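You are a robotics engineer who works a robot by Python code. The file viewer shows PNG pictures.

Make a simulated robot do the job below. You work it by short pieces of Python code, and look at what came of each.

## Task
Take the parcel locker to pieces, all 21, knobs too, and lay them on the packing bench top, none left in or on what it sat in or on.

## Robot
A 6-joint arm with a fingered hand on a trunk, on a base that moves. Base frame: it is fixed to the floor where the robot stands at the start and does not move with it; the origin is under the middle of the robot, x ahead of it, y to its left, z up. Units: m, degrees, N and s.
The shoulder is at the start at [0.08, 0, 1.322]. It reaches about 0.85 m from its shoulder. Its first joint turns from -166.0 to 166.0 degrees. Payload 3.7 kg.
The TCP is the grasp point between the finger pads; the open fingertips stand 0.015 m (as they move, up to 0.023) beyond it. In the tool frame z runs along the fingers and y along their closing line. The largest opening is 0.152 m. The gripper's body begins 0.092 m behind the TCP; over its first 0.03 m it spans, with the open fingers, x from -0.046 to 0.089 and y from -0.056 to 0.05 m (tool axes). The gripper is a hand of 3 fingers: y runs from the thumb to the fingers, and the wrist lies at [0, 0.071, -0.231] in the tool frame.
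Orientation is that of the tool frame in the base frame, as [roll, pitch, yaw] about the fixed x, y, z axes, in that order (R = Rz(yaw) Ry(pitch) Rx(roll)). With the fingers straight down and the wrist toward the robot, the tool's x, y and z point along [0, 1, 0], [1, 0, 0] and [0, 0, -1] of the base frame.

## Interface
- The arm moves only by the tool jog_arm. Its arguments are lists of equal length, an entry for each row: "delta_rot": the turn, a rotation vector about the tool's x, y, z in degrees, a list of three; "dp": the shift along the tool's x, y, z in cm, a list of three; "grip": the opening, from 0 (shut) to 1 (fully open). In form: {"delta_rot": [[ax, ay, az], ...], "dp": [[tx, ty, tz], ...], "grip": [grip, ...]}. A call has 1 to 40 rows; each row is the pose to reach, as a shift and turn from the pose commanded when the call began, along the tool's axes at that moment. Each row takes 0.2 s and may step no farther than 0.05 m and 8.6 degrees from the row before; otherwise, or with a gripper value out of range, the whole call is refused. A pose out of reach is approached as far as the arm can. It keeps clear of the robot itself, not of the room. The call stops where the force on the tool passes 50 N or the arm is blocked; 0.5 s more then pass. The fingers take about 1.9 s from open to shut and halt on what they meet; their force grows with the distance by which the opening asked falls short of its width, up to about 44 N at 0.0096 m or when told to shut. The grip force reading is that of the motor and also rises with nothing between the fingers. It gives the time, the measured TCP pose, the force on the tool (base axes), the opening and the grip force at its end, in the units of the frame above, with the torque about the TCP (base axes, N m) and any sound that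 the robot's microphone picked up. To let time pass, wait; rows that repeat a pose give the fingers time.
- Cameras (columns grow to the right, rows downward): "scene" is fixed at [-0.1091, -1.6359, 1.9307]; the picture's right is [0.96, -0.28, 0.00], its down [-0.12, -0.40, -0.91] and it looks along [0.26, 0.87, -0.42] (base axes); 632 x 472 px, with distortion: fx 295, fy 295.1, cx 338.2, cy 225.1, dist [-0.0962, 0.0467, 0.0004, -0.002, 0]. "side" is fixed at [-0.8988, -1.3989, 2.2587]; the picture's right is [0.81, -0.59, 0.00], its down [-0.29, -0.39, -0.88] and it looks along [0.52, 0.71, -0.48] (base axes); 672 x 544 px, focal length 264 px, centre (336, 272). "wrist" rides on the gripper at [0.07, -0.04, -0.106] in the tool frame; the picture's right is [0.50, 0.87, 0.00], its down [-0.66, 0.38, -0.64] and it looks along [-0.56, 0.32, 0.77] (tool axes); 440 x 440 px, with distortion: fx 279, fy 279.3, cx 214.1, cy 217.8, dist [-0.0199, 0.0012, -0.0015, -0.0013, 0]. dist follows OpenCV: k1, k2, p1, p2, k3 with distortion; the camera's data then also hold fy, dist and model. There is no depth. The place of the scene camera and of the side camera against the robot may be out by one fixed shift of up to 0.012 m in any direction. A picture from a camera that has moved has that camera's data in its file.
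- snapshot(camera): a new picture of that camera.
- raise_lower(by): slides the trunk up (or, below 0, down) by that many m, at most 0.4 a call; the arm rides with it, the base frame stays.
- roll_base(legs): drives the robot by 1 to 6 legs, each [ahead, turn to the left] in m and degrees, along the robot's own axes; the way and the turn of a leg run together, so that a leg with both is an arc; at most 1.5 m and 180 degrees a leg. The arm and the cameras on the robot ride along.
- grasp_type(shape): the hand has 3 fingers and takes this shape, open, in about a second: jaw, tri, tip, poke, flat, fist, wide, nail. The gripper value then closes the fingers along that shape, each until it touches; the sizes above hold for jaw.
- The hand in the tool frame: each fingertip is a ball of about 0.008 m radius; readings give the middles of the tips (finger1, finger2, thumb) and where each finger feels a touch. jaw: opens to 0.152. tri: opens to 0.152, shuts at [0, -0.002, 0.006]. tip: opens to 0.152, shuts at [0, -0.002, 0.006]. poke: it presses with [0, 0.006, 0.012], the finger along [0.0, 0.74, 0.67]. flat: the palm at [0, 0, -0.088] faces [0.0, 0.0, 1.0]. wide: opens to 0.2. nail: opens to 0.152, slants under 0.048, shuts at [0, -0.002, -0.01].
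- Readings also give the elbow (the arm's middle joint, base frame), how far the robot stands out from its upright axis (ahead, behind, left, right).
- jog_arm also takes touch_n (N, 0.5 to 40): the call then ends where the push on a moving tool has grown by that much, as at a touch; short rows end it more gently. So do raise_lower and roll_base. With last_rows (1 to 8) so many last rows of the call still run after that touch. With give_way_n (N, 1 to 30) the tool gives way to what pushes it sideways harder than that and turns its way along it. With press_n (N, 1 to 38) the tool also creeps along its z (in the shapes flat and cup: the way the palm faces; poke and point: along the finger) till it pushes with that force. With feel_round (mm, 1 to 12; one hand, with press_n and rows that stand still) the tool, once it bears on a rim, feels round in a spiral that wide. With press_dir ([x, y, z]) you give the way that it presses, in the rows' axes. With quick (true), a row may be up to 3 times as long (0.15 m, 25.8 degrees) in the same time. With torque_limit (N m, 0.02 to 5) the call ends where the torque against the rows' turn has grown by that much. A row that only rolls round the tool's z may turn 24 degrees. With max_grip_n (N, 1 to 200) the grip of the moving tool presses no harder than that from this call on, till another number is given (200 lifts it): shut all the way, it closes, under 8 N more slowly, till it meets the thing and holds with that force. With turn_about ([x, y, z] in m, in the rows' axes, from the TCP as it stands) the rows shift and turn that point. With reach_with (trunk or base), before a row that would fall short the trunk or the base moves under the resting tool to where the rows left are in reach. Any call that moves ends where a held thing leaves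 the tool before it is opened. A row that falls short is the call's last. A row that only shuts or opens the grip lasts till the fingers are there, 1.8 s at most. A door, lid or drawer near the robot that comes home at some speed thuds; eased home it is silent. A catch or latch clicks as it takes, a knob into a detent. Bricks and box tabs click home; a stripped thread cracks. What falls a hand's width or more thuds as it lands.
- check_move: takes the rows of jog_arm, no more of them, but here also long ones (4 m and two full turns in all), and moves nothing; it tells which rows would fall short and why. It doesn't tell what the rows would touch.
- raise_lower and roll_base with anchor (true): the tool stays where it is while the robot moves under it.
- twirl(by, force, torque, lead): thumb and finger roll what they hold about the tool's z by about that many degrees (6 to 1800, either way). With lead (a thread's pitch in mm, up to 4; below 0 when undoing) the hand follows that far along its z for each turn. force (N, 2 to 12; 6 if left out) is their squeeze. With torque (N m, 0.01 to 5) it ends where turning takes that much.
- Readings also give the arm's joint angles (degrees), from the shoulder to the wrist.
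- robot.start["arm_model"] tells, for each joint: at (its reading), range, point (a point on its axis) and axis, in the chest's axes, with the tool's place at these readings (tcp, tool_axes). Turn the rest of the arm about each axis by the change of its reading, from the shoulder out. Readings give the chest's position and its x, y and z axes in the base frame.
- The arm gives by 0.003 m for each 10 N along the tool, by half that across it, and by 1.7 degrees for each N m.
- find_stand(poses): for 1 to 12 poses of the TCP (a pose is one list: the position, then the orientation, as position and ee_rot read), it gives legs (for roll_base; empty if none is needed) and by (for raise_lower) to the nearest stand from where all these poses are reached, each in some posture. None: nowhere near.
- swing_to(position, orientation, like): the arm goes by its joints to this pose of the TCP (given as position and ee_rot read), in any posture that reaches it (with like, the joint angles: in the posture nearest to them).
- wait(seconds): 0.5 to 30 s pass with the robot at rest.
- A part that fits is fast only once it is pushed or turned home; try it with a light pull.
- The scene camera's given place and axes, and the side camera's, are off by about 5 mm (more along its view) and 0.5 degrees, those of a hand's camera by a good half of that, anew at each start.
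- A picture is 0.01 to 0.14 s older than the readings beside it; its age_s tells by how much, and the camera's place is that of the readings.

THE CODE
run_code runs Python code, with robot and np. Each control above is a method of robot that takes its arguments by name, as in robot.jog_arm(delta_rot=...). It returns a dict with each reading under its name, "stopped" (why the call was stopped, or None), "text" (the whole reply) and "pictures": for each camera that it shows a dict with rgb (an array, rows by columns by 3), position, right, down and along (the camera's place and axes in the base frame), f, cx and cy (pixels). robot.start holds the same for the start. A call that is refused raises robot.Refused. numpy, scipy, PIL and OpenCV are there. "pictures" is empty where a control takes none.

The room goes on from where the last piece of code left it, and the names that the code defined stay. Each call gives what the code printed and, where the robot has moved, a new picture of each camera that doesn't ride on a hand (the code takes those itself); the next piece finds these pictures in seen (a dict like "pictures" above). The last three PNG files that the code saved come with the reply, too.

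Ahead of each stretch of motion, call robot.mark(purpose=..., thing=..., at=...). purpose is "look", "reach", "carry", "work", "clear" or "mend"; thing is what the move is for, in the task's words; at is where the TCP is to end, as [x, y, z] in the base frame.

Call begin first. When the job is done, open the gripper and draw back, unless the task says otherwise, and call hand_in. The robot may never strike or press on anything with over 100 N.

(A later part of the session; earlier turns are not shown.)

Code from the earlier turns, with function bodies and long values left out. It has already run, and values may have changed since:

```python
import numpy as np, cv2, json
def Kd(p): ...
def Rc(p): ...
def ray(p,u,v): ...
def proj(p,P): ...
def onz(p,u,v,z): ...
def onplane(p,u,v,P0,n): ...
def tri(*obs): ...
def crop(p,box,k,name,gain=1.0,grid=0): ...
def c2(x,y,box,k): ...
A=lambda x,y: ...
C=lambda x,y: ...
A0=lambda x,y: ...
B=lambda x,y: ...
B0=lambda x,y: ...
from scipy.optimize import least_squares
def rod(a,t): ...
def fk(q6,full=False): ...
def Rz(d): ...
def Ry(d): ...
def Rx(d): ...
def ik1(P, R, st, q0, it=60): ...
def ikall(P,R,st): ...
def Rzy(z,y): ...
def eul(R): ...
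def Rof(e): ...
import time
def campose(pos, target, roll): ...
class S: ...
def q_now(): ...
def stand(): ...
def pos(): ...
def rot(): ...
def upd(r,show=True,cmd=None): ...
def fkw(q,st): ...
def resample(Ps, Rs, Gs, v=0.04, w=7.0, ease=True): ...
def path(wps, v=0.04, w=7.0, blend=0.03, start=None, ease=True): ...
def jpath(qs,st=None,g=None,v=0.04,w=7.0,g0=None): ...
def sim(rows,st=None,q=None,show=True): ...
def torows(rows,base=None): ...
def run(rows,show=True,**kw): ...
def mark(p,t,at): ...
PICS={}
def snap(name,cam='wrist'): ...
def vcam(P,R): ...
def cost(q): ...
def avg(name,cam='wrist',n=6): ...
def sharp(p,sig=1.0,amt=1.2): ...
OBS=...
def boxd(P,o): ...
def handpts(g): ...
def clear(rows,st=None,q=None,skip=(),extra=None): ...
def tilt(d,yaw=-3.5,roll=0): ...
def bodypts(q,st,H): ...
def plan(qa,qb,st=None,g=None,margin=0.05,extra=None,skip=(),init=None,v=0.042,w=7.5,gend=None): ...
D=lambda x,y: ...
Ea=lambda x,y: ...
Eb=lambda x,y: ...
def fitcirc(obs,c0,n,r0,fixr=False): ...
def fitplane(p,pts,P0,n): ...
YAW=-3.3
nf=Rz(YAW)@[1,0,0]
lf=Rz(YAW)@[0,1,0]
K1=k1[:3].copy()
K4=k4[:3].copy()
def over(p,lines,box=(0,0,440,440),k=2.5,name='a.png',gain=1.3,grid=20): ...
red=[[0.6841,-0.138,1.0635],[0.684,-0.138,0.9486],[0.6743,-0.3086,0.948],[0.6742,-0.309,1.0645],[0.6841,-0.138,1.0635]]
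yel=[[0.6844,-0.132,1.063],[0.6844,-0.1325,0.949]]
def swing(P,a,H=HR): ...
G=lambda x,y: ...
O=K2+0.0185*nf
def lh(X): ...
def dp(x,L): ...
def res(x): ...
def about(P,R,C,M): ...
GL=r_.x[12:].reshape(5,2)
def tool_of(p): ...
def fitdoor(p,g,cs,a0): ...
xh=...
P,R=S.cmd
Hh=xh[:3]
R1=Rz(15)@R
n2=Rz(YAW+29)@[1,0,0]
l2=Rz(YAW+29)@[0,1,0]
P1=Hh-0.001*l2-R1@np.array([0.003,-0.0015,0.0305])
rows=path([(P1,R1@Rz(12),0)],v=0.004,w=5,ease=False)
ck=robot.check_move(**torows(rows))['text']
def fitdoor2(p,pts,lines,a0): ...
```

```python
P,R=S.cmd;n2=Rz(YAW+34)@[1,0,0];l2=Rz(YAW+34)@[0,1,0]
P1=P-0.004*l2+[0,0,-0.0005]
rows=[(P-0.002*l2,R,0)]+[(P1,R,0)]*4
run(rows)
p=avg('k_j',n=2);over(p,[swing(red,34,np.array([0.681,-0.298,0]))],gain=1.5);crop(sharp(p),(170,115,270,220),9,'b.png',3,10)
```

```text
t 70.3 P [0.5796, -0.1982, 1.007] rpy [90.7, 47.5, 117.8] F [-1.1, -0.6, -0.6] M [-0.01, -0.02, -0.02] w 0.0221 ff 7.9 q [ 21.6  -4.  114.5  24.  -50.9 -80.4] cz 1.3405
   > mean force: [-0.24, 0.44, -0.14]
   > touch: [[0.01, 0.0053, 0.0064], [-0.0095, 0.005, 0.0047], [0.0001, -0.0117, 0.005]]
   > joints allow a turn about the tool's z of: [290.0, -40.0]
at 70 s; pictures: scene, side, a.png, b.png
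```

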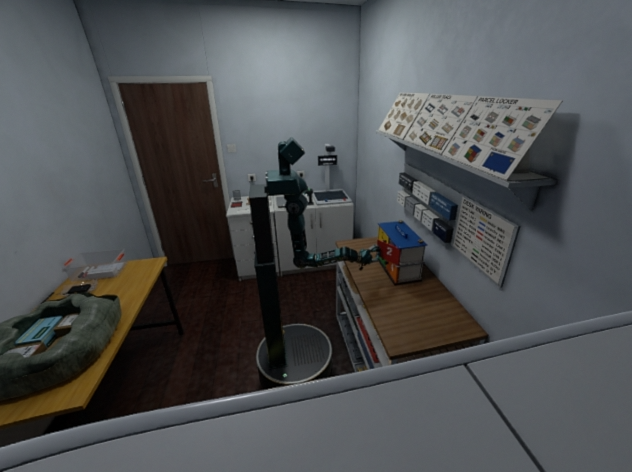

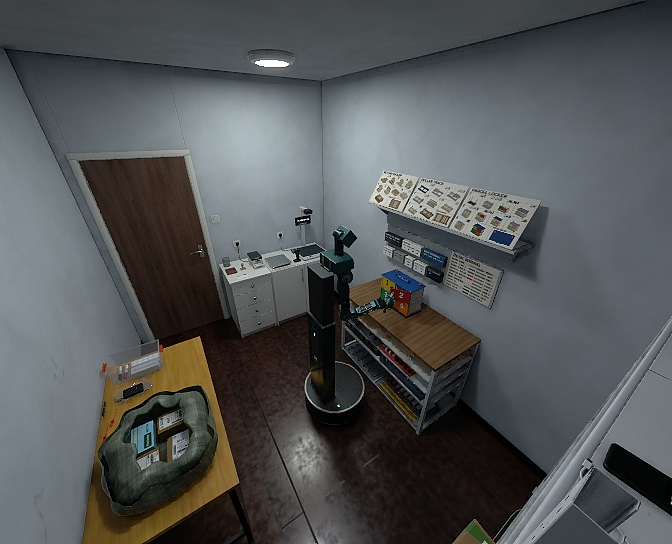

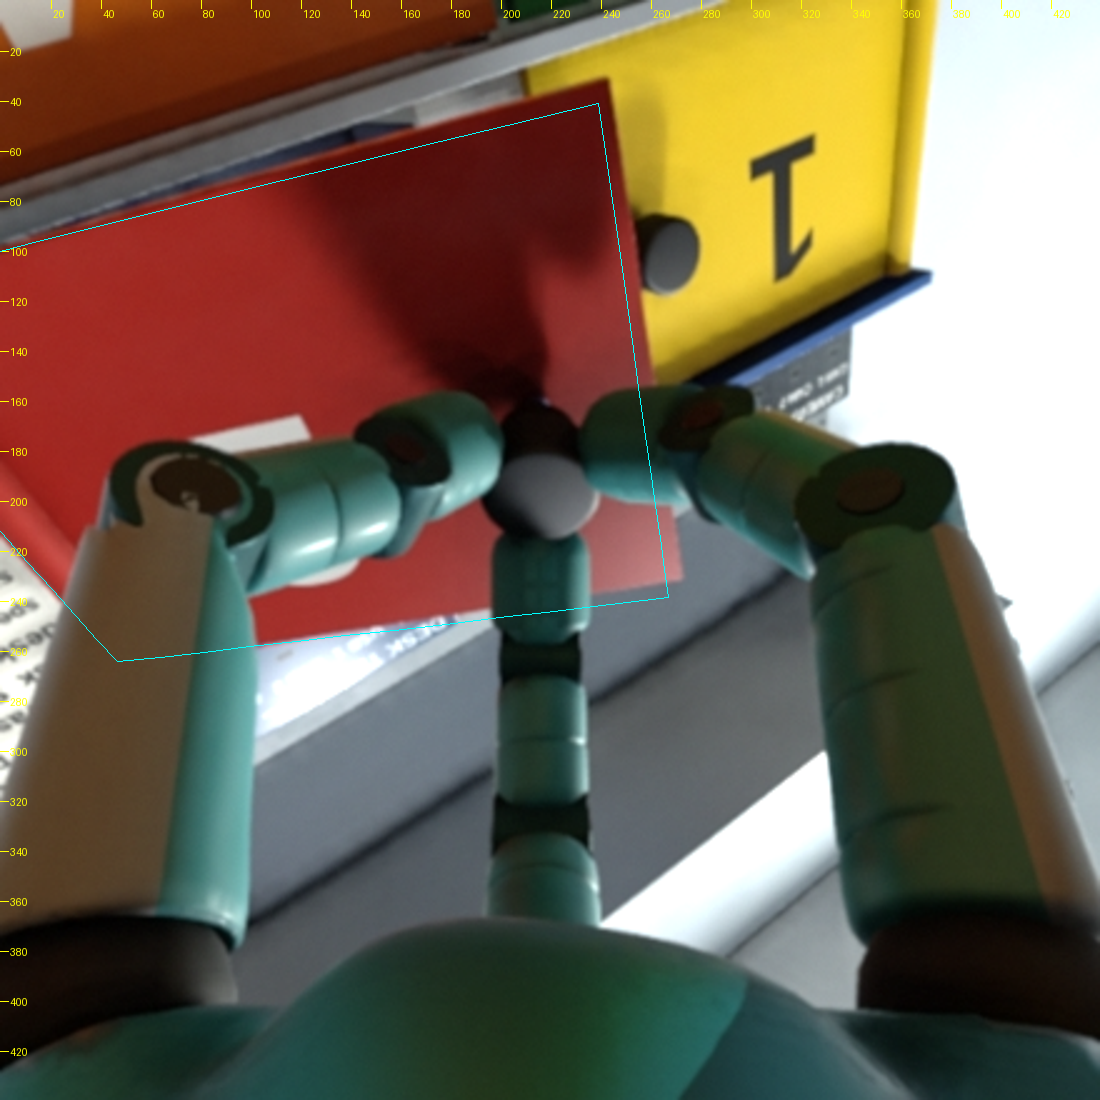

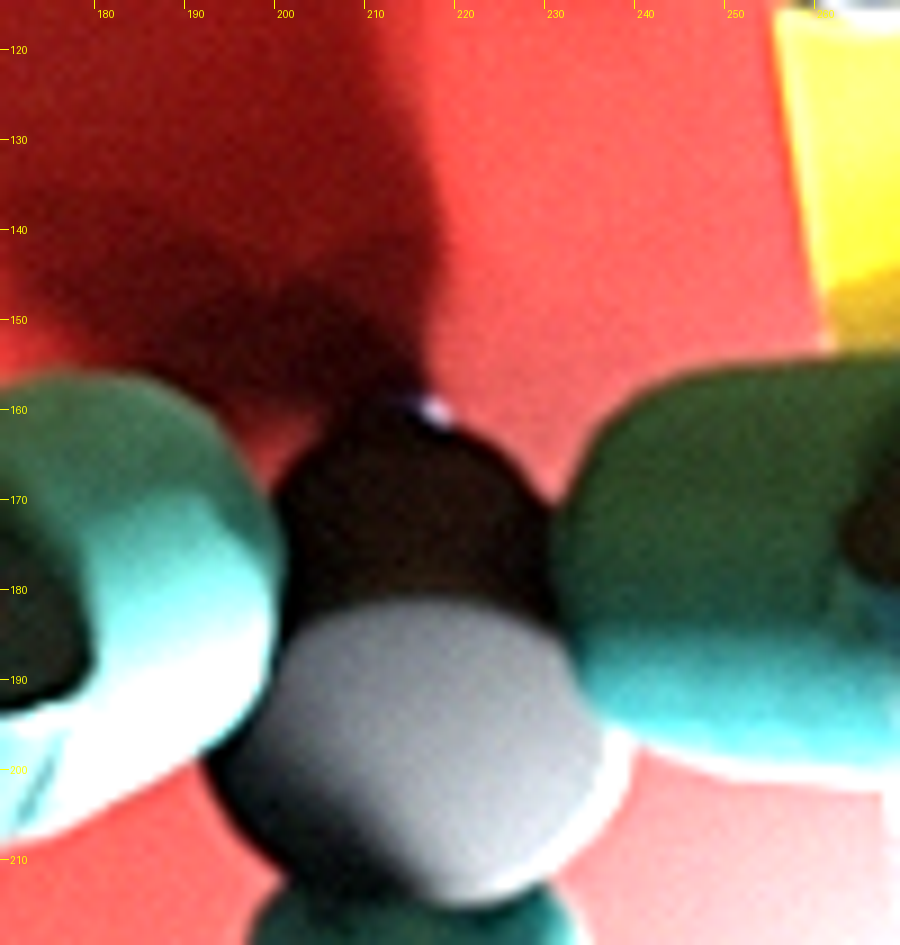

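```python
P,R=S.cmd
rows=[(P-d*n2+e*l2,R,0) for d,e in((0.002,0.0003),(0.006,0.0005),(0.013,0.0006),(0.022,0.0006))]
rows+=[rows[-1]]*2
mark('work','knob of door 2',rows[-1][0])
run(rows)
p=avg('k_k',n=2);over(p,[swing(red,33,np.array([0.681,-0.298,0]))],gain=1.5);crop(sharp(p),(170,115,270,220),9,'b.png',3,10)
```

```text
t 72.0 P [0.5619, -0.2097, 1.0072] rpy [90.6, 47.3, 117.5] F [0.7, -0.2, -0.1] M [-0.02, -0.03, 0.03] w 0.0228 ff 8.5 q [ 25.6  -6.  116.6  27.9 -52.4 -84.2] cz 1.3405
   > mean force: [-0.19, -0.17, -0.38]
   > touch: [[0.0105, 0.0053, 0.0049], [-0.009, 0.0045, 0.0043], [-0.0005, -0.0115, 0.0063]]
   > joints allow a turn about the tool's z of: [290.0, -40.0]
at 72 s; pictures: scene, side, a.png, b.png
```

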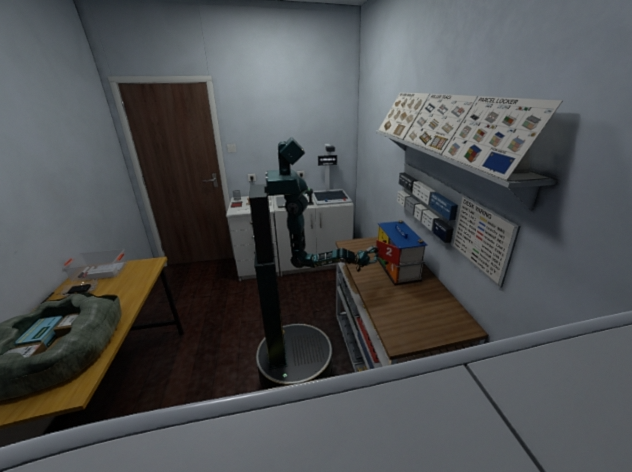

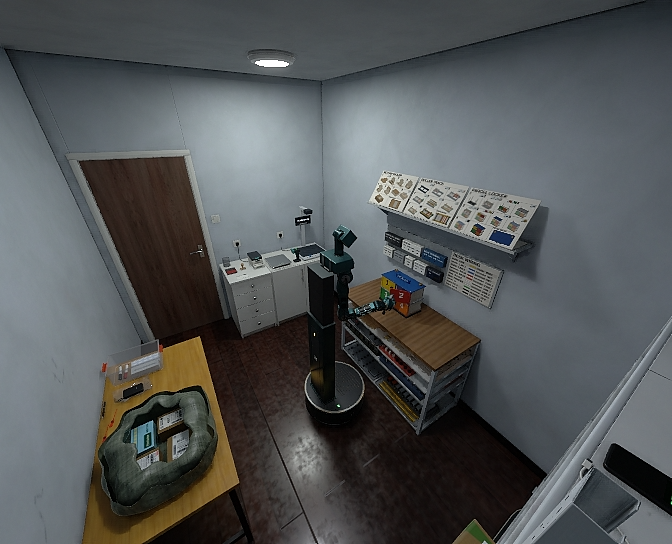

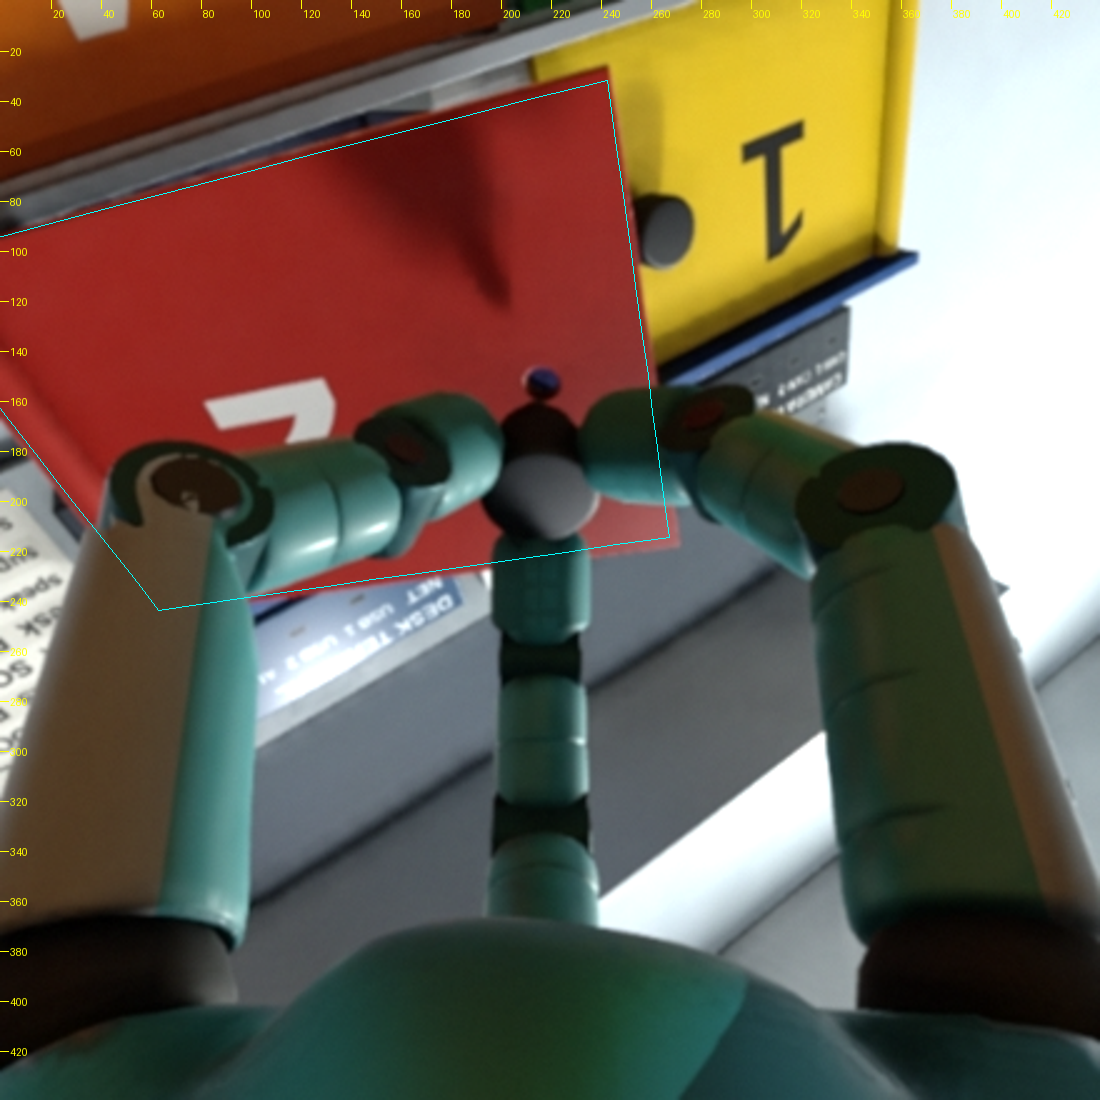

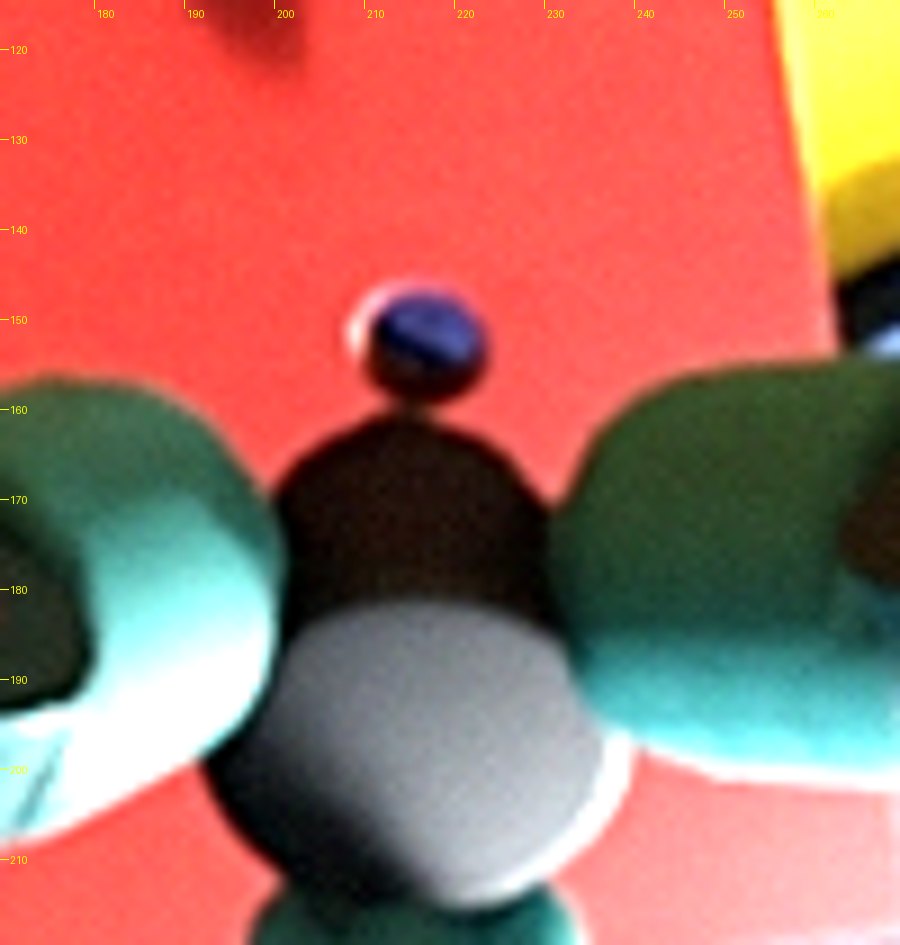

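```python
print('roof FL bottom',tri((PICS['k_k'],*D(917,252)),(PICS['k_f'],*D(487,789)),(PICS['k_d'],*D(484,903)),(PICS['k_g'],*D(702,674))))
print('mid FL',tri((PICS['k_h'],*D(1058,376)),(PICS['k_f'],*D(765,757)),(PICS['k_d'],*D(797,872))))
print('yel top outer',tri((PICS['k_k'],*D(900,254)),(PICS['k_g'],*D(692,657))))
SC=PICS['sc1'];SD=PICS['sd1']
for n,a in[('FL',C(180,188)),('FR',C(478,535)),('BR',C(878,487)),('BL',C(535,160))]:print('scene roof',n,onz(SC,*a,1.073))
F=lambda x,y:c2(x,y,(370,260),16)
for n,a in[('FL',F(175,232)),('FR',F(648,522)),('BR',F(900,420)),('BL',F(420,142))]:print('side roof',n,onz(SD,*a,1.073))
for n,a,b in [('bench FR',A0(418,1000),A(733,770)),('bench BR',A0(1008,872),A(1057,562)),('bench FL',A0(95,315),A(85,225))]:print(n,onz(SC,*a,0.80),onz(SD,*b,0.80))
crop(sharp(SD),(335,265,400,310),16,'a.png',1.3,10)
crop(sharp(SC),(325,215,400,270),14,'b.png',1.8,10)
```

```text
roof FL bottom (array([0.6856, 0.0406, 1.0668]), [0.0022, 0.0015, 0.0016, 0.0011])
mid FL (array([0.6866, 0.0427, 0.9426]), [0.0006, 0.0011, 0.0006])
yel top outer (array([0.6937, 0.0371, 1.0664]), [0.0, 0.0])
scene roof FL [0.6895 0.0885 1.073 ]
scene roof FR [ 0.6696 -0.2758  1.073 ]
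scene roof BR [ 0.8578 -0.2886  1.073 ]
scene roof BL [0.8782 0.0686 1.073 ]
side roof FL [0.6772 0.0594 1.073 ]
side roof FR [ 0.6573 -0.3003  1.073 ]
side roof BR [ 0.8427 -0.3145  1.073 ]
side roof BL [0.8725 0.0516 1.073 ]
bench FR [ 0.3975 -0.7728  0.8   ] [ 0.3889 -0.7818  0.8   ]
bench BR [ 0.9399 -0.8079  0.8   ] [ 0.9253 -0.8193  0.8   ]
bench FL [0.4681 0.3905 0.8   ] [0.4677 0.3658 0.8   ]
at 72 s; pictures: a.png, b.png
```

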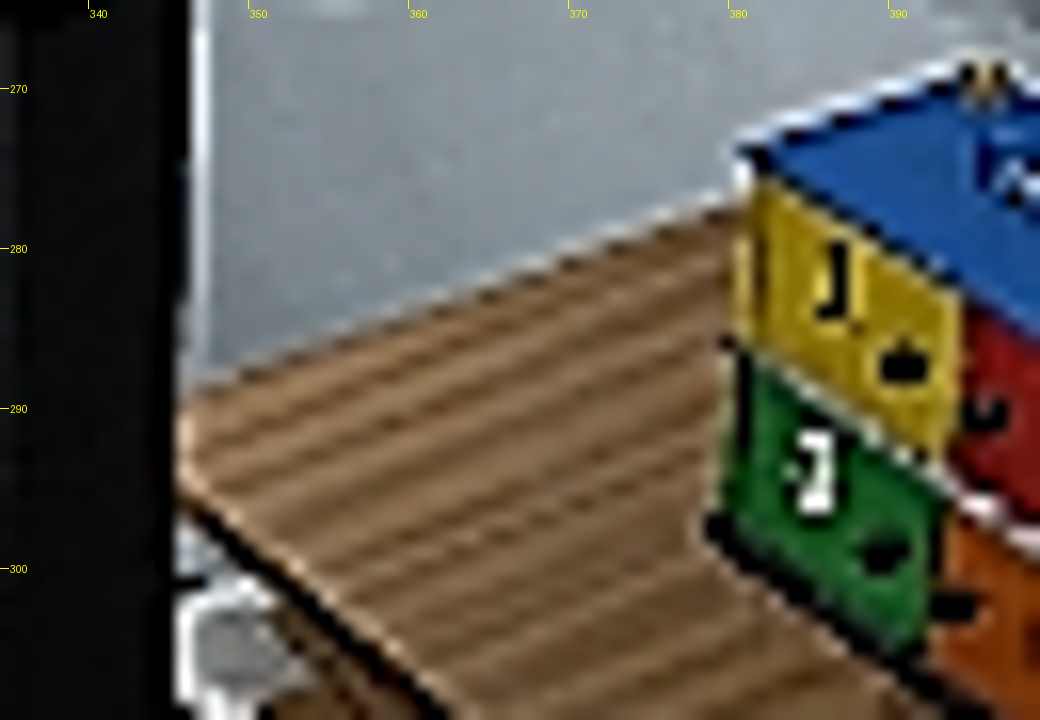

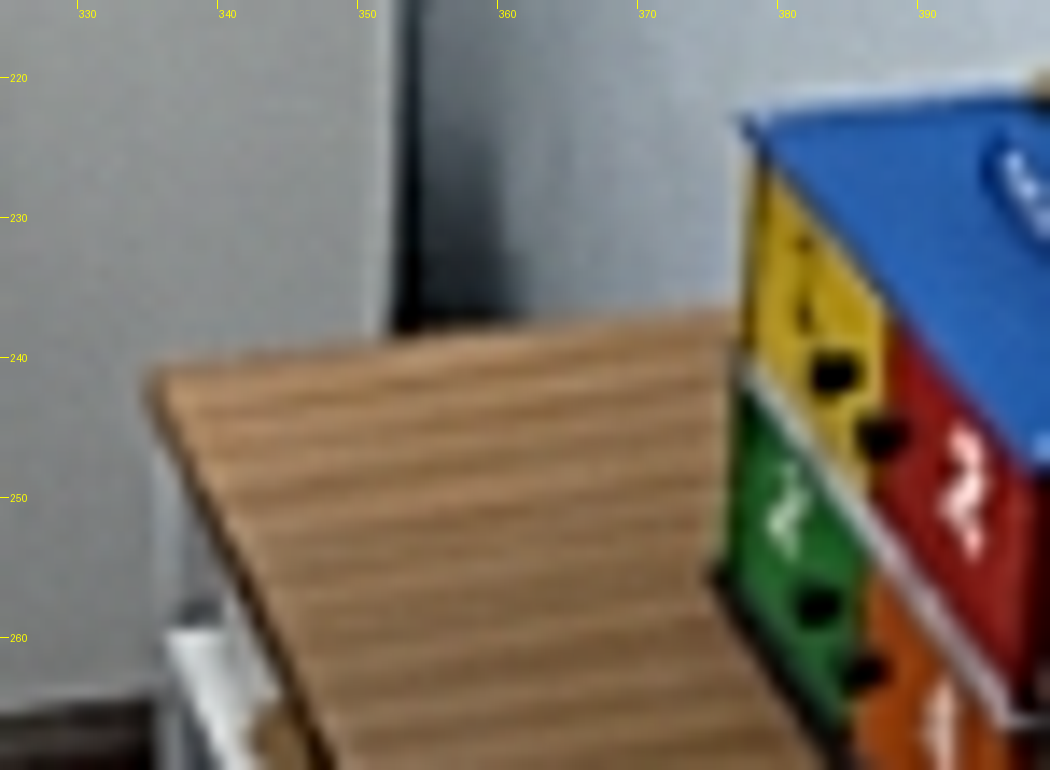

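```python
ZB=0.81
FR=np.array([0.406,-0.792,0])
def W(u,v,z): return FR+u*nf+v*lf+np.array([0,0,z])
def UV(P): d=np.array(P)-FR;return np.array([d@nf,d@lf,P[2]])
HR=np.array([0.681,-0.298,0])
OBS['locker']=(tuple(W(0.325,0.6705,0)[:2]),YAW,0.093,0.179,ZB,1.11)
OBS['bench']=(tuple(W(0.263,0.5675,0)[:2]),YAW,0.263,0.5675,0,ZB)
def pushpose(a,roll,back=0):
    R=tilt(0,YAW+a*0.8+2,roll);tip=HR+Rz(a)@(0.108*lf-(0.005+back)*nf)+[0,0,1.007];return tip-0.034*R[:,2],R,0
rows=path([pushpose(33,-45,0.006)]+[pushpose(a,r) for a,r in((26,-38),(18,-28),(10,-18),(2.5,-8))],v=0.012,blend=0.01)
sim(rows)
Rk=tilt(32,YAW-12,60);Pk=W(0.215,0.45,ZB+0.045)
rows2=path([(rows[-1][0]-0.035*nf+[0,-0.02,-0.01],tilt(5,YAW,5),0),(W(0.16,0.47,0.92),tilt(25,YAW-10,45),0),(Pk,Rk,0)],start=rows[-1],v=0.035)
Q=clear(rows+rows2)
ck=robot.check_move(**torows(rows+rows2))['text'];print(ck)
```

```text
rows 10 maxerr 0.0002 maxstep [ 4.  2.  2.  6.  3. 12.] margin [139.  60.  30. 136.  51.  88.] end [  3.   2. 112.   1. -64. -12.]
rows 23 maxerr 0.0002 maxstep [ 4.  5. 11.  6.  5. 12.] margin [134.  60.  29. 120.  29.  88.] end [ 29.  20.  73.  44. -75.  19.]
  clearance {'bench': (0.029, 6), 'locker': (0.014, 3)}
every row is in reach
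fingertips at the last pose, as now bent (base frame): [[0.659, -0.359, 0.866], [0.643, -0.368, 0.845], [0.65, -0.341, 0.844]]
at 72 s; pictures: scene, side
```

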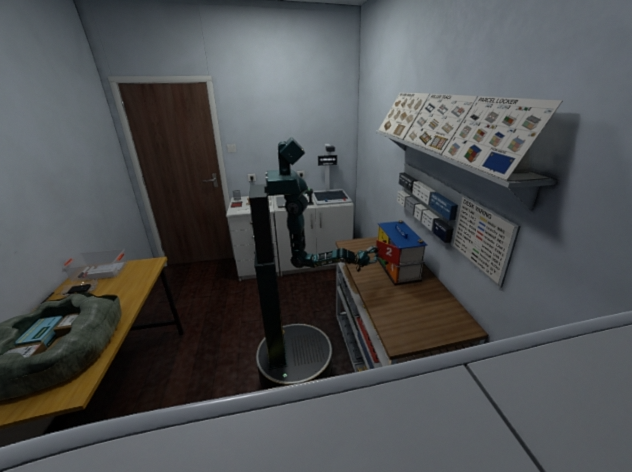

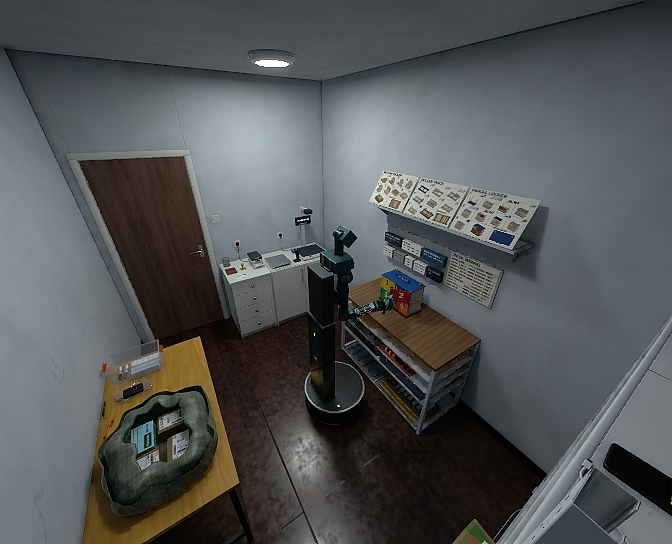

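```python
mark('work','door 2',rows[-1][0]);run(rows);p=snap('k_l')
mark('carry','knob of door 2',Pk);run(rows2)
p2=avg('k_m',n=2)
over(p,[red,yel],name='a.png');over(p2,[[W(0.232,0.6,ZB),W(0.232,0.492,ZB),W(0.418,0.492,ZB),W(0.418,0.492,0.9)],[W(0.3,0,ZB),W(0.526,0,ZB),W(0.526,0.5,ZB)]],name='b.png')
```

```text
t 74.5 P [0.6439, -0.1907, 1.007] rpy [90.0, 7.7, 90.5] F [0.5, 0.0, 0.2] M [-0.01, 0.0, 0.02] w 0.0221 ff 8.4 q [  4.1   3.1 111.3   1.5 -64.  -11.8] cz 1.3405
   > touch: [[0.0101, 0.0057, 0.0053], [-0.0092, 0.005, 0.0048], [0.0007, -0.013, 0.0053]]
   > joints allow a turn about the tool's z of: [180.0, -150.0]
t 77.7 P [0.6453, -0.3552, 0.8552] rpy [141.6, -47.1, 31.9] F [-0.1, -0.5, -0.1] M [-0.02, -0.02, -0.01] w 0.0229 ff 8.3 q [ 29.1  20.7  71.1  44.4 -74.5  19.2] cz 1.3405
   > touch: [[0.0098, 0.0053, 0.0049], [-0.0083, 0.0042, 0.0048], [-0.0002, -0.0128, 0.0061]]
   > joints allow a turn about the tool's z of: [120.0, -210.0]
at 78 s; pictures: scene, side, a.png, b.png
```

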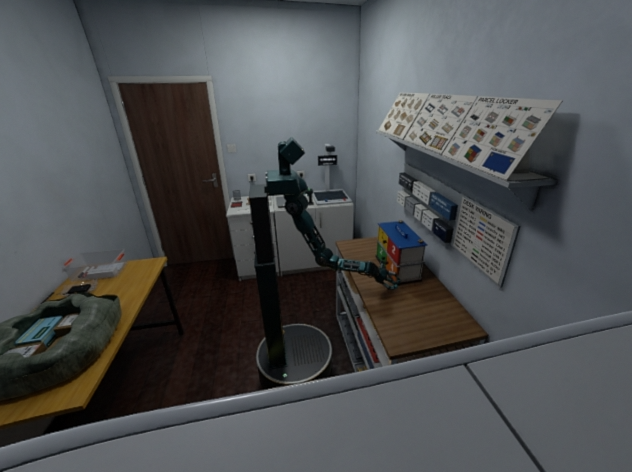

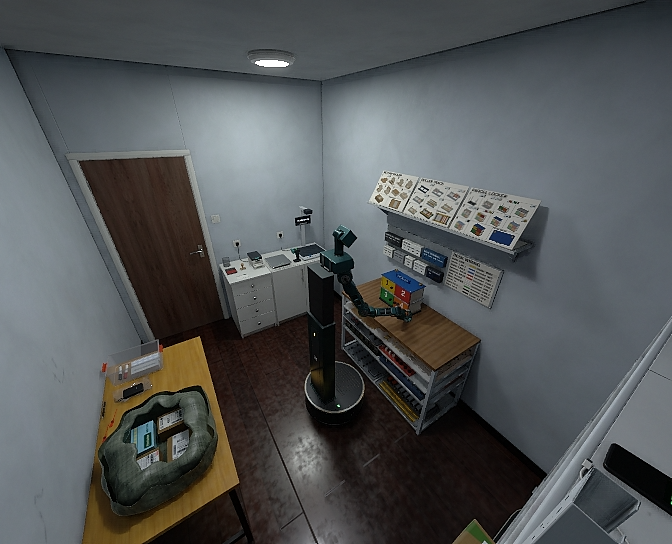

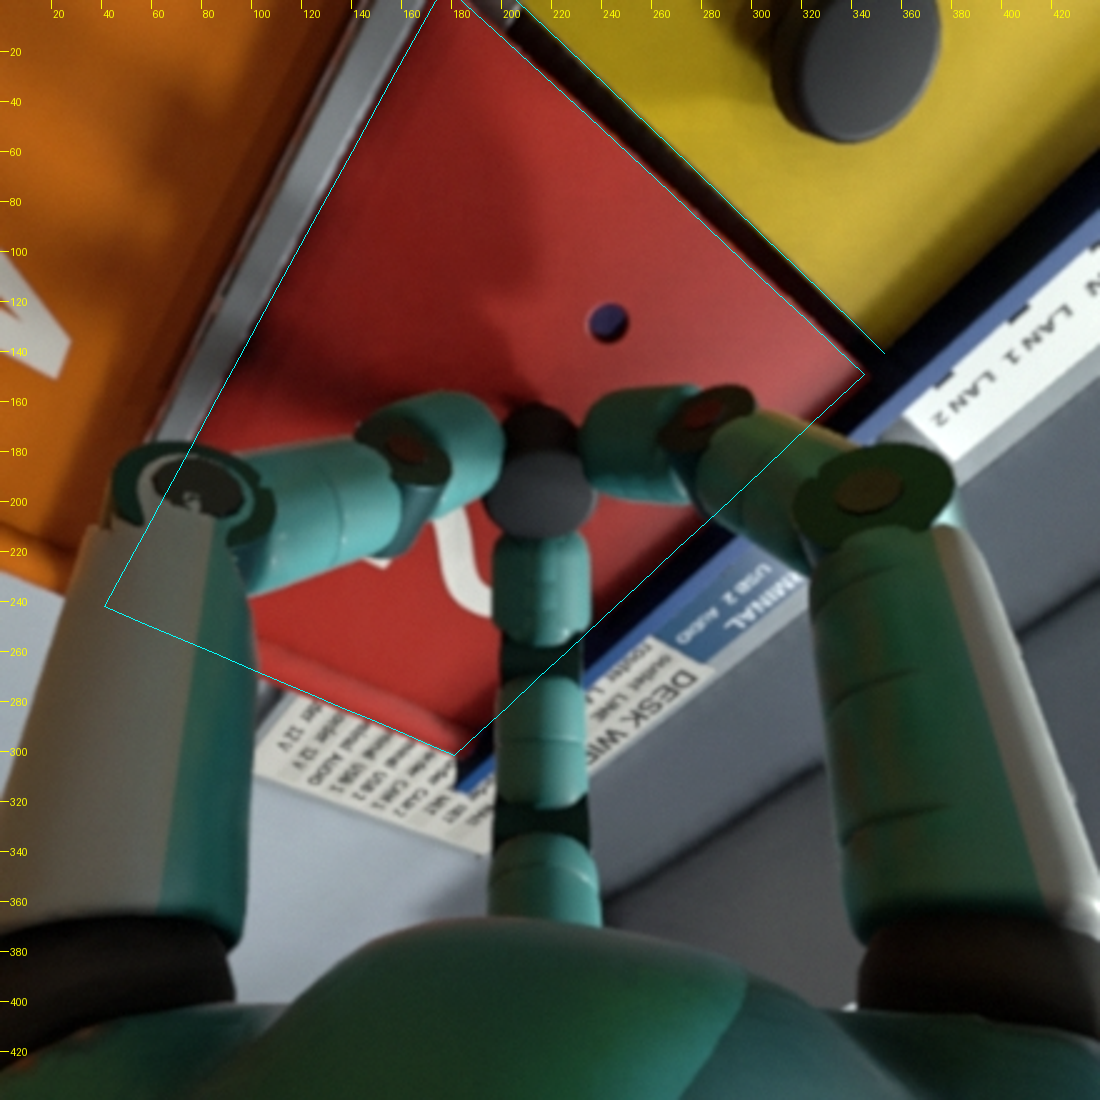

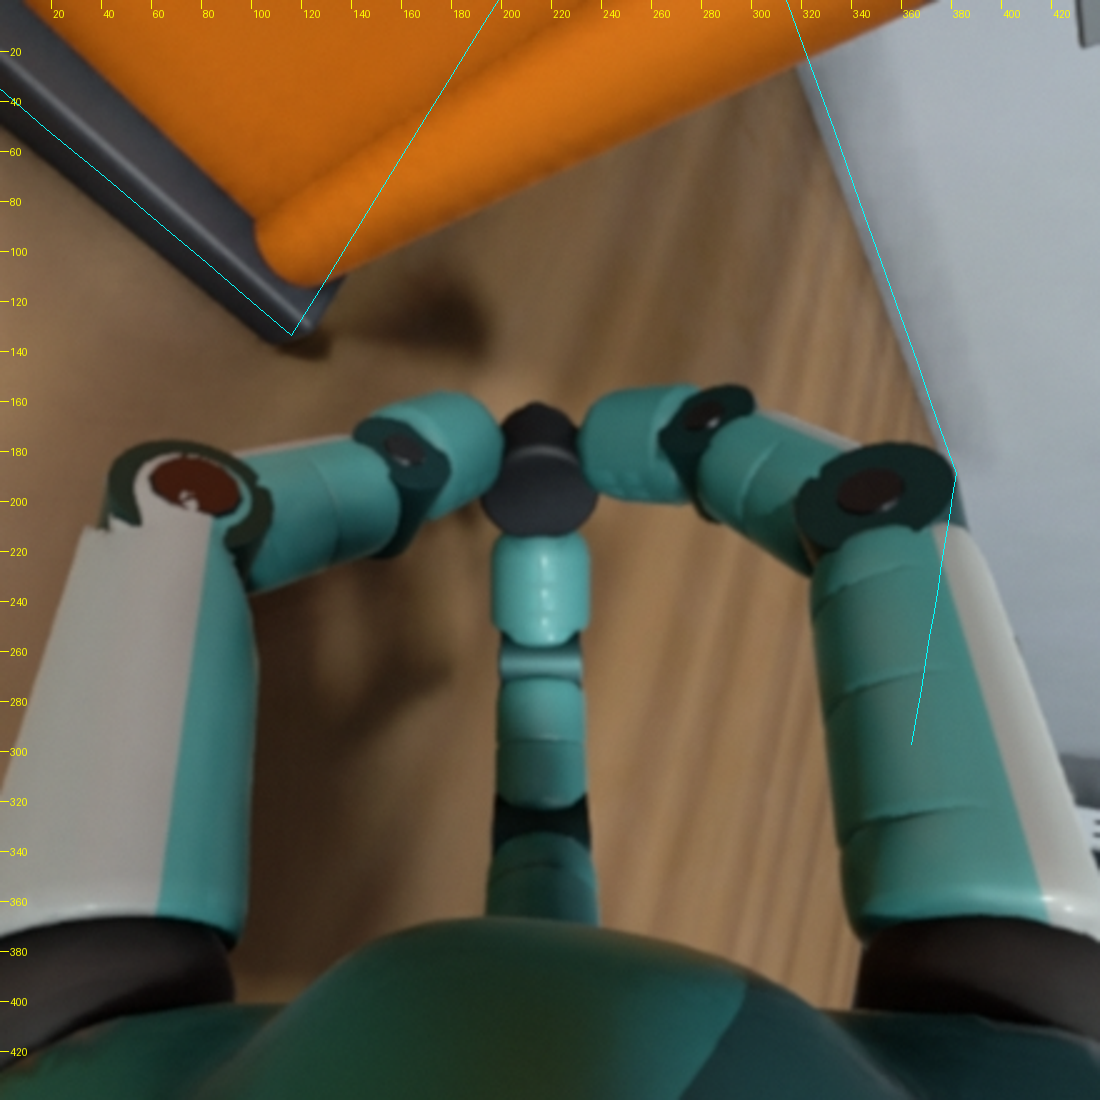

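```python
P,R=S.cmd
rows=[(P-[0,0,d],R,0) for d in np.r_[0.005,0.010,0.015,np.arange(0.018,0.040,0.002)]]
mark('carry','knob of door 2',P-[0,0,0.028])
run(rows,touch_n=3)
ft=pos()+np.array(S.r['fingertips'])@rot().T;print(ft,'stem tip',pos()+rot()@[0,0,0.034])
crop(sharp(avg('k_n',n=2)),(130,110,310,290),6,'a.png',1.5,20)
```

```text
t 81.2 P [0.644, -0.3549, 0.8197] rpy [141.5, -47.3, 31.9] F [0.8, 0.5, 1.2] M [-0.06, -0.04, 0.0] w 0.0227 ff 10.5 q [ 29.1  21.9  61.6  46.4 -68.5  12.8] cz 1.3405
   > touch: [[0.0099, 0.0057, 0.0056], [-0.0084, 0.0046, 0.0049], [0.0007, -0.0119, 0.0054]]
   > joints allow a turn about the tool's z of: [120.0, -210.0]
   > stopped in row 14: the force on the tool changed by as much as was asked; the commanded pose now lies on the row's line, as far along as the tool got
   STOPPED stopped in row 14: the force on the tool changed by as much as was asked; the commanded pose now lies on the row's line, as far along as the tool got
[[ 0.6568 -0.3592  0.8324]
 [ 0.6397 -0.3686  0.8098]
 [ 0.6482 -0.3408  0.8101]] stem tip [ 0.6718 -0.3625  0.8017]
at 81 s; pictures: scene, side, a.png
```

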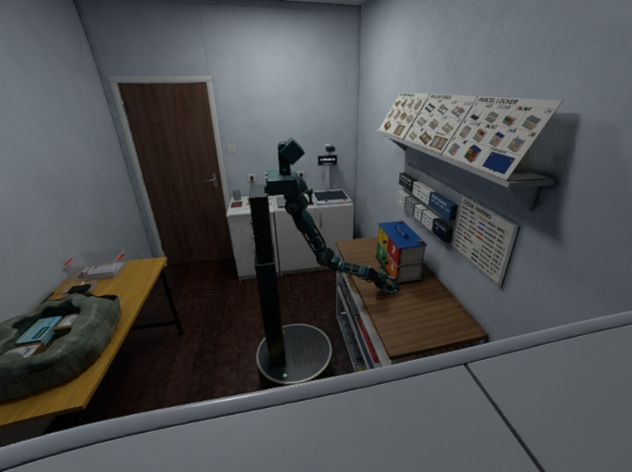

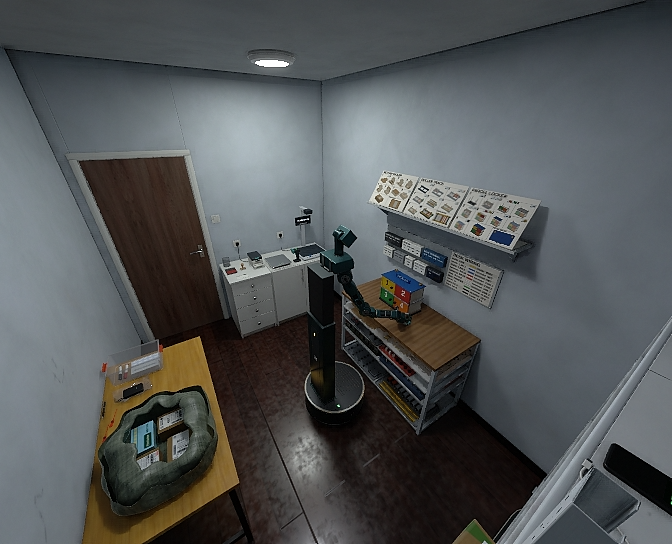

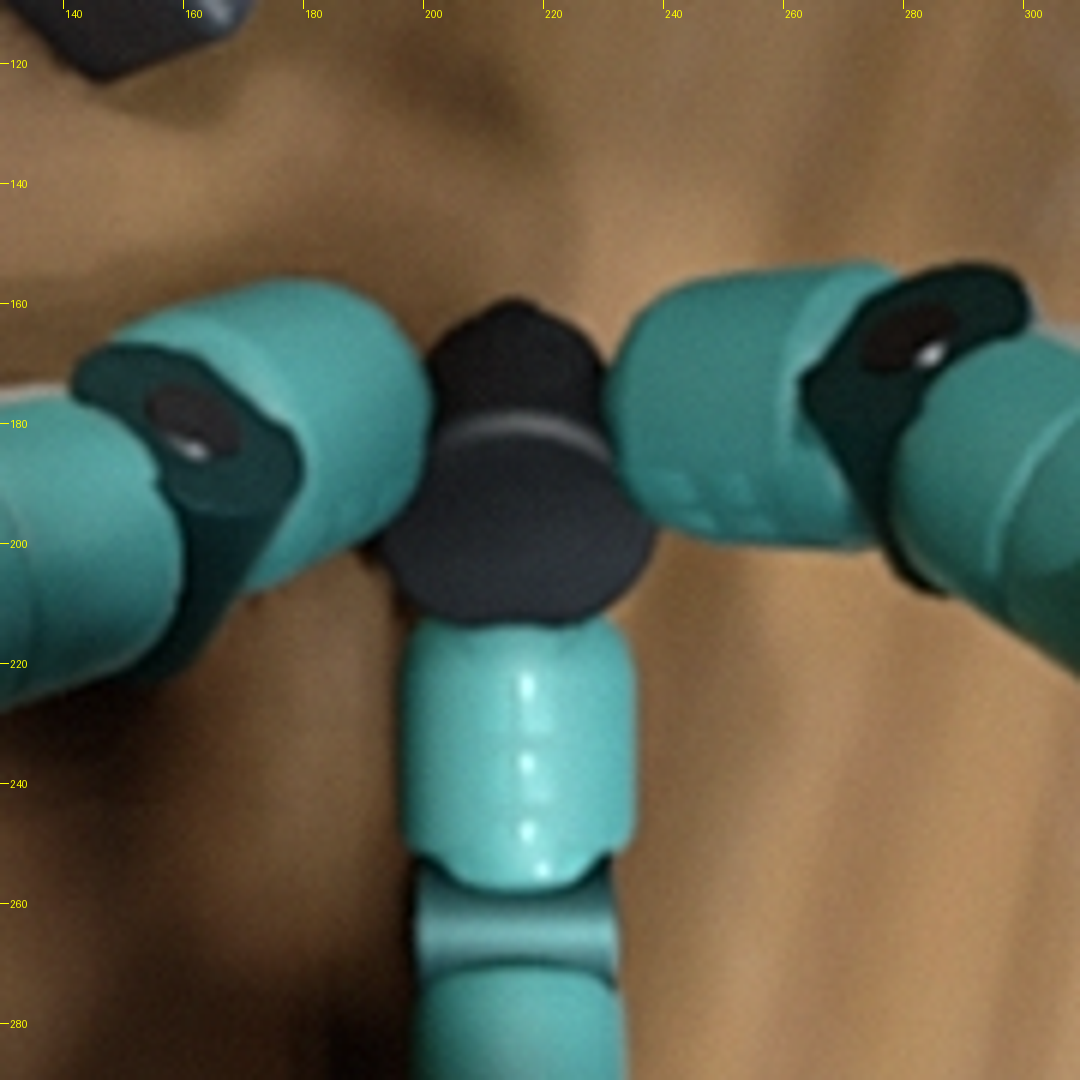

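```python
ZB=0.80
OBS['locker']=(tuple(W(0.325,0.6705,0)[:2]),YAW,0.093,0.179,ZB,1.11)
OBS['bench']=(tuple(W(0.263,0.5675,0)[:2]),YAW,0.263,0.5675,0,ZB)
P,R=S.cmd;g=0.034/0.152
mark('clear','knob of door 2',P-0.05*R[:,2])
rows=[(P+[0,0,0.001],R,0.026/0.152),(P+[0,0,0.003],R,0.030/0.152),(P+[0,0,0.004],R,g),(P+[0,0,0.004],R,g)]
rows+=path([(P-0.05*R[:,2]+[0,0,0.012],R,g)],start=rows[-1],v=0.02)
run(rows)
p=snap('k_o');time.sleep(1.0);p2=snap('k_p')
crop(p,(0,0,440,440),2.2,'a.png',1.3,20);crop(p2,(0,0,440,440),2.2,'b.png',1.3,20)
```

```text
t 83.6 P [0.6041, -0.3434, 0.8573] rpy [141.5, -47.1, 32.1] F [0.4, -0.2, 0.8] M [0.0, 0.01, 0.01] w 0.0336 ff 0.1 q [ 31.1  13.1  83.4  44.1 -79.2  21.1] cz 1.3405
   > joints allow a turn about the tool's z of: [120.0, -210.0]
at 84 s; pictures: scene, side, a.png, b.png
```

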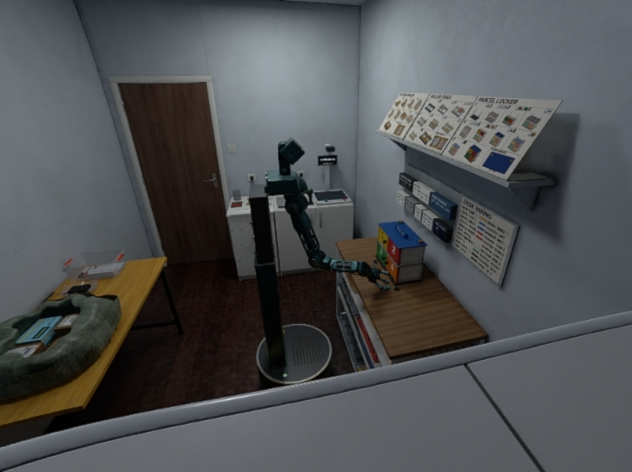

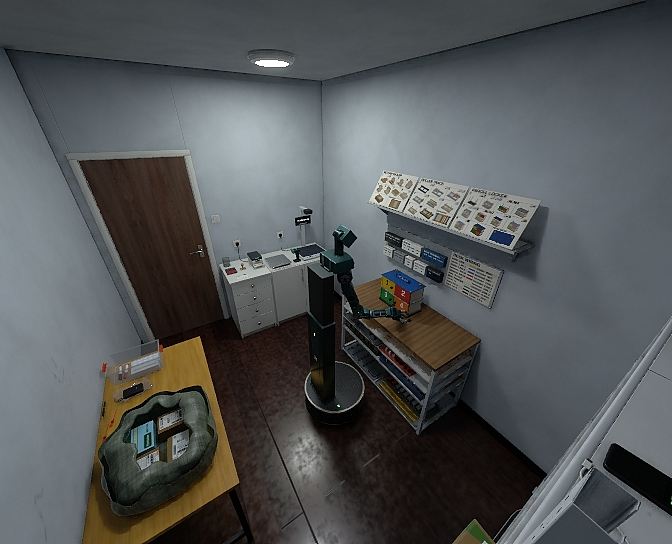

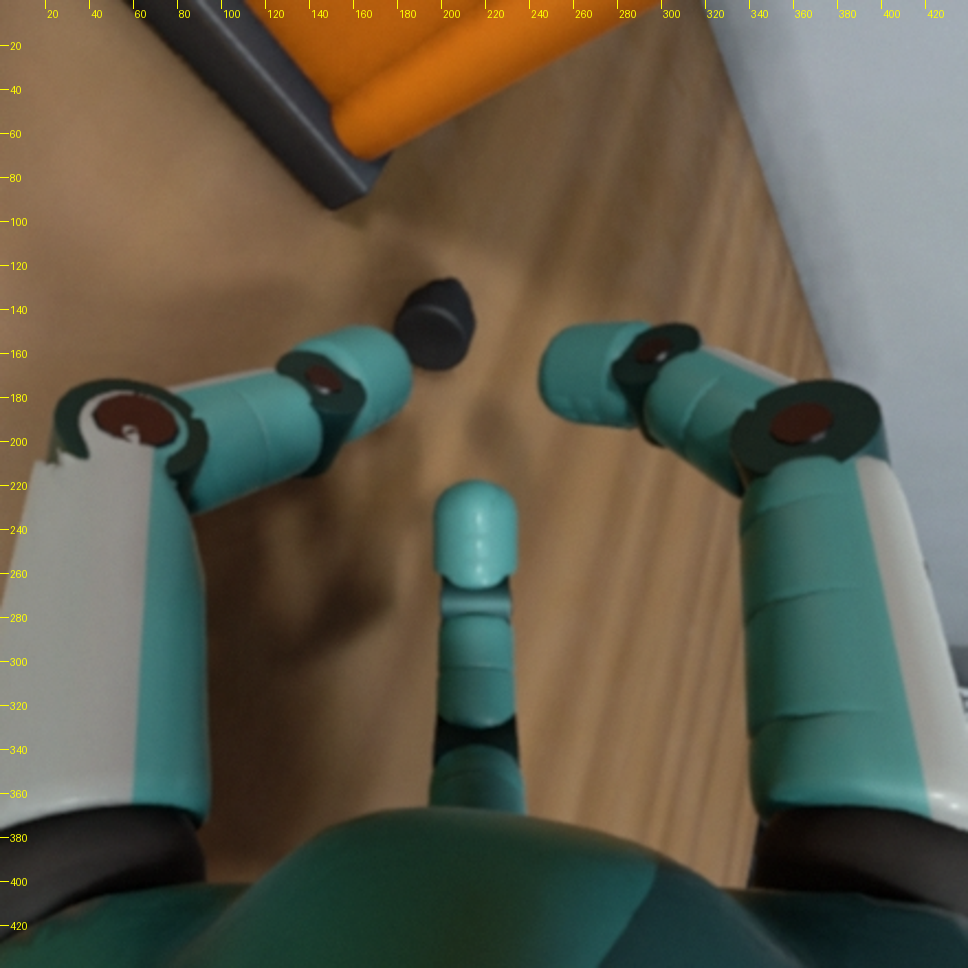

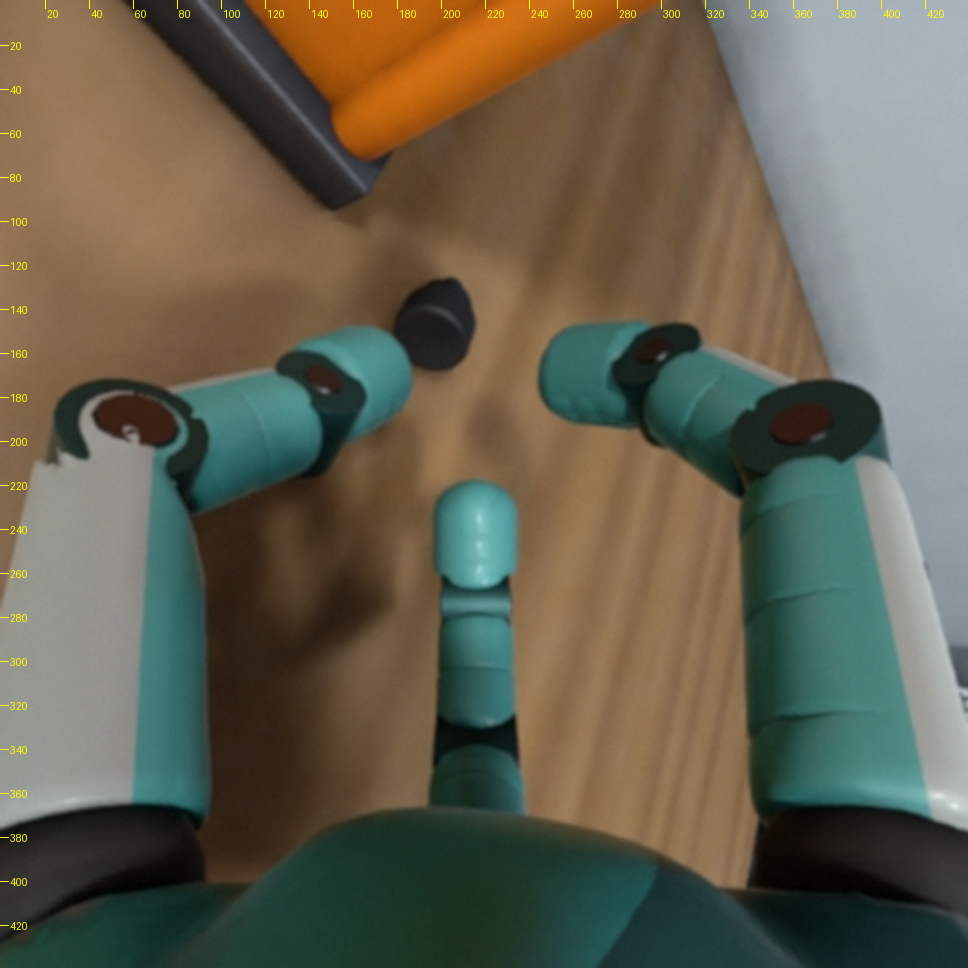

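```python
print('knob lies at',UV(onz(PICS['k_p'],196,148,ZB+0.0115)))
Rg=tilt(0,YAW,60);g=0.036/0.152
mark('reach','knob of door 4',K4)
rows=path([(W(0.155,0.56,0.885),tilt(10,YAW-3,60),g),(K4-0.028*nf,Rg,g)],v=0.035)
clear(rows);ck=robot.check_move(**torows(rows))['text'];print(ck)
if ck.startswith('every'):
    run(rows);p=avg('k4_a',n=2);crop(sharp(p),(130,90,310,270),6,'a.png',1.5,10);print(proj(p,K4),S.r['fingertips'])
    K3=K1-[0,0,0.1242];over(p,[K4,K3,np.array(red)-[0,0,0.1242]],name='b.png')
```

```text
knob lies at [0.2228 0.4508 0.8115]
rows 7 maxerr 0.0001 maxstep [6. 4. 5. 6. 7. 8.] margin [134.  64.  56.  90.  38. 152.] end [  9.   1.  78.  74. -45. -20.]
  clearance {'bench': (0.033, 9), 'locker': (0.023, 0)}
every row is in reach
fingertips at the last pose, as now bent (base frame): [[0.645, -0.163, 0.908], [0.644, -0.184, 0.871], [0.646, -0.142, 0.871]]
t 85.5 P [0.6384, -0.1625, 0.8826] rpy [89.6, -60.0, 86.9] F [-0.1, 0.6, -0.3] M [0.01, -0.01, 0.01] w 0.0344 ff 0.1 q [  9.4   3.   75.9  74.6 -44.5 -20.9] cz 1.3405
   > joints allow a turn about the tool's z of: [90.0, -220.0]
[[214.8004 174.6985]] [[0.0217, 0.0124, 0.0066], [-0.0231, 0.013, 0.0067], [-0.0004, -0.0254, 0.0059]]
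at 85 s; pictures: scene, side, a.png, b.png
```

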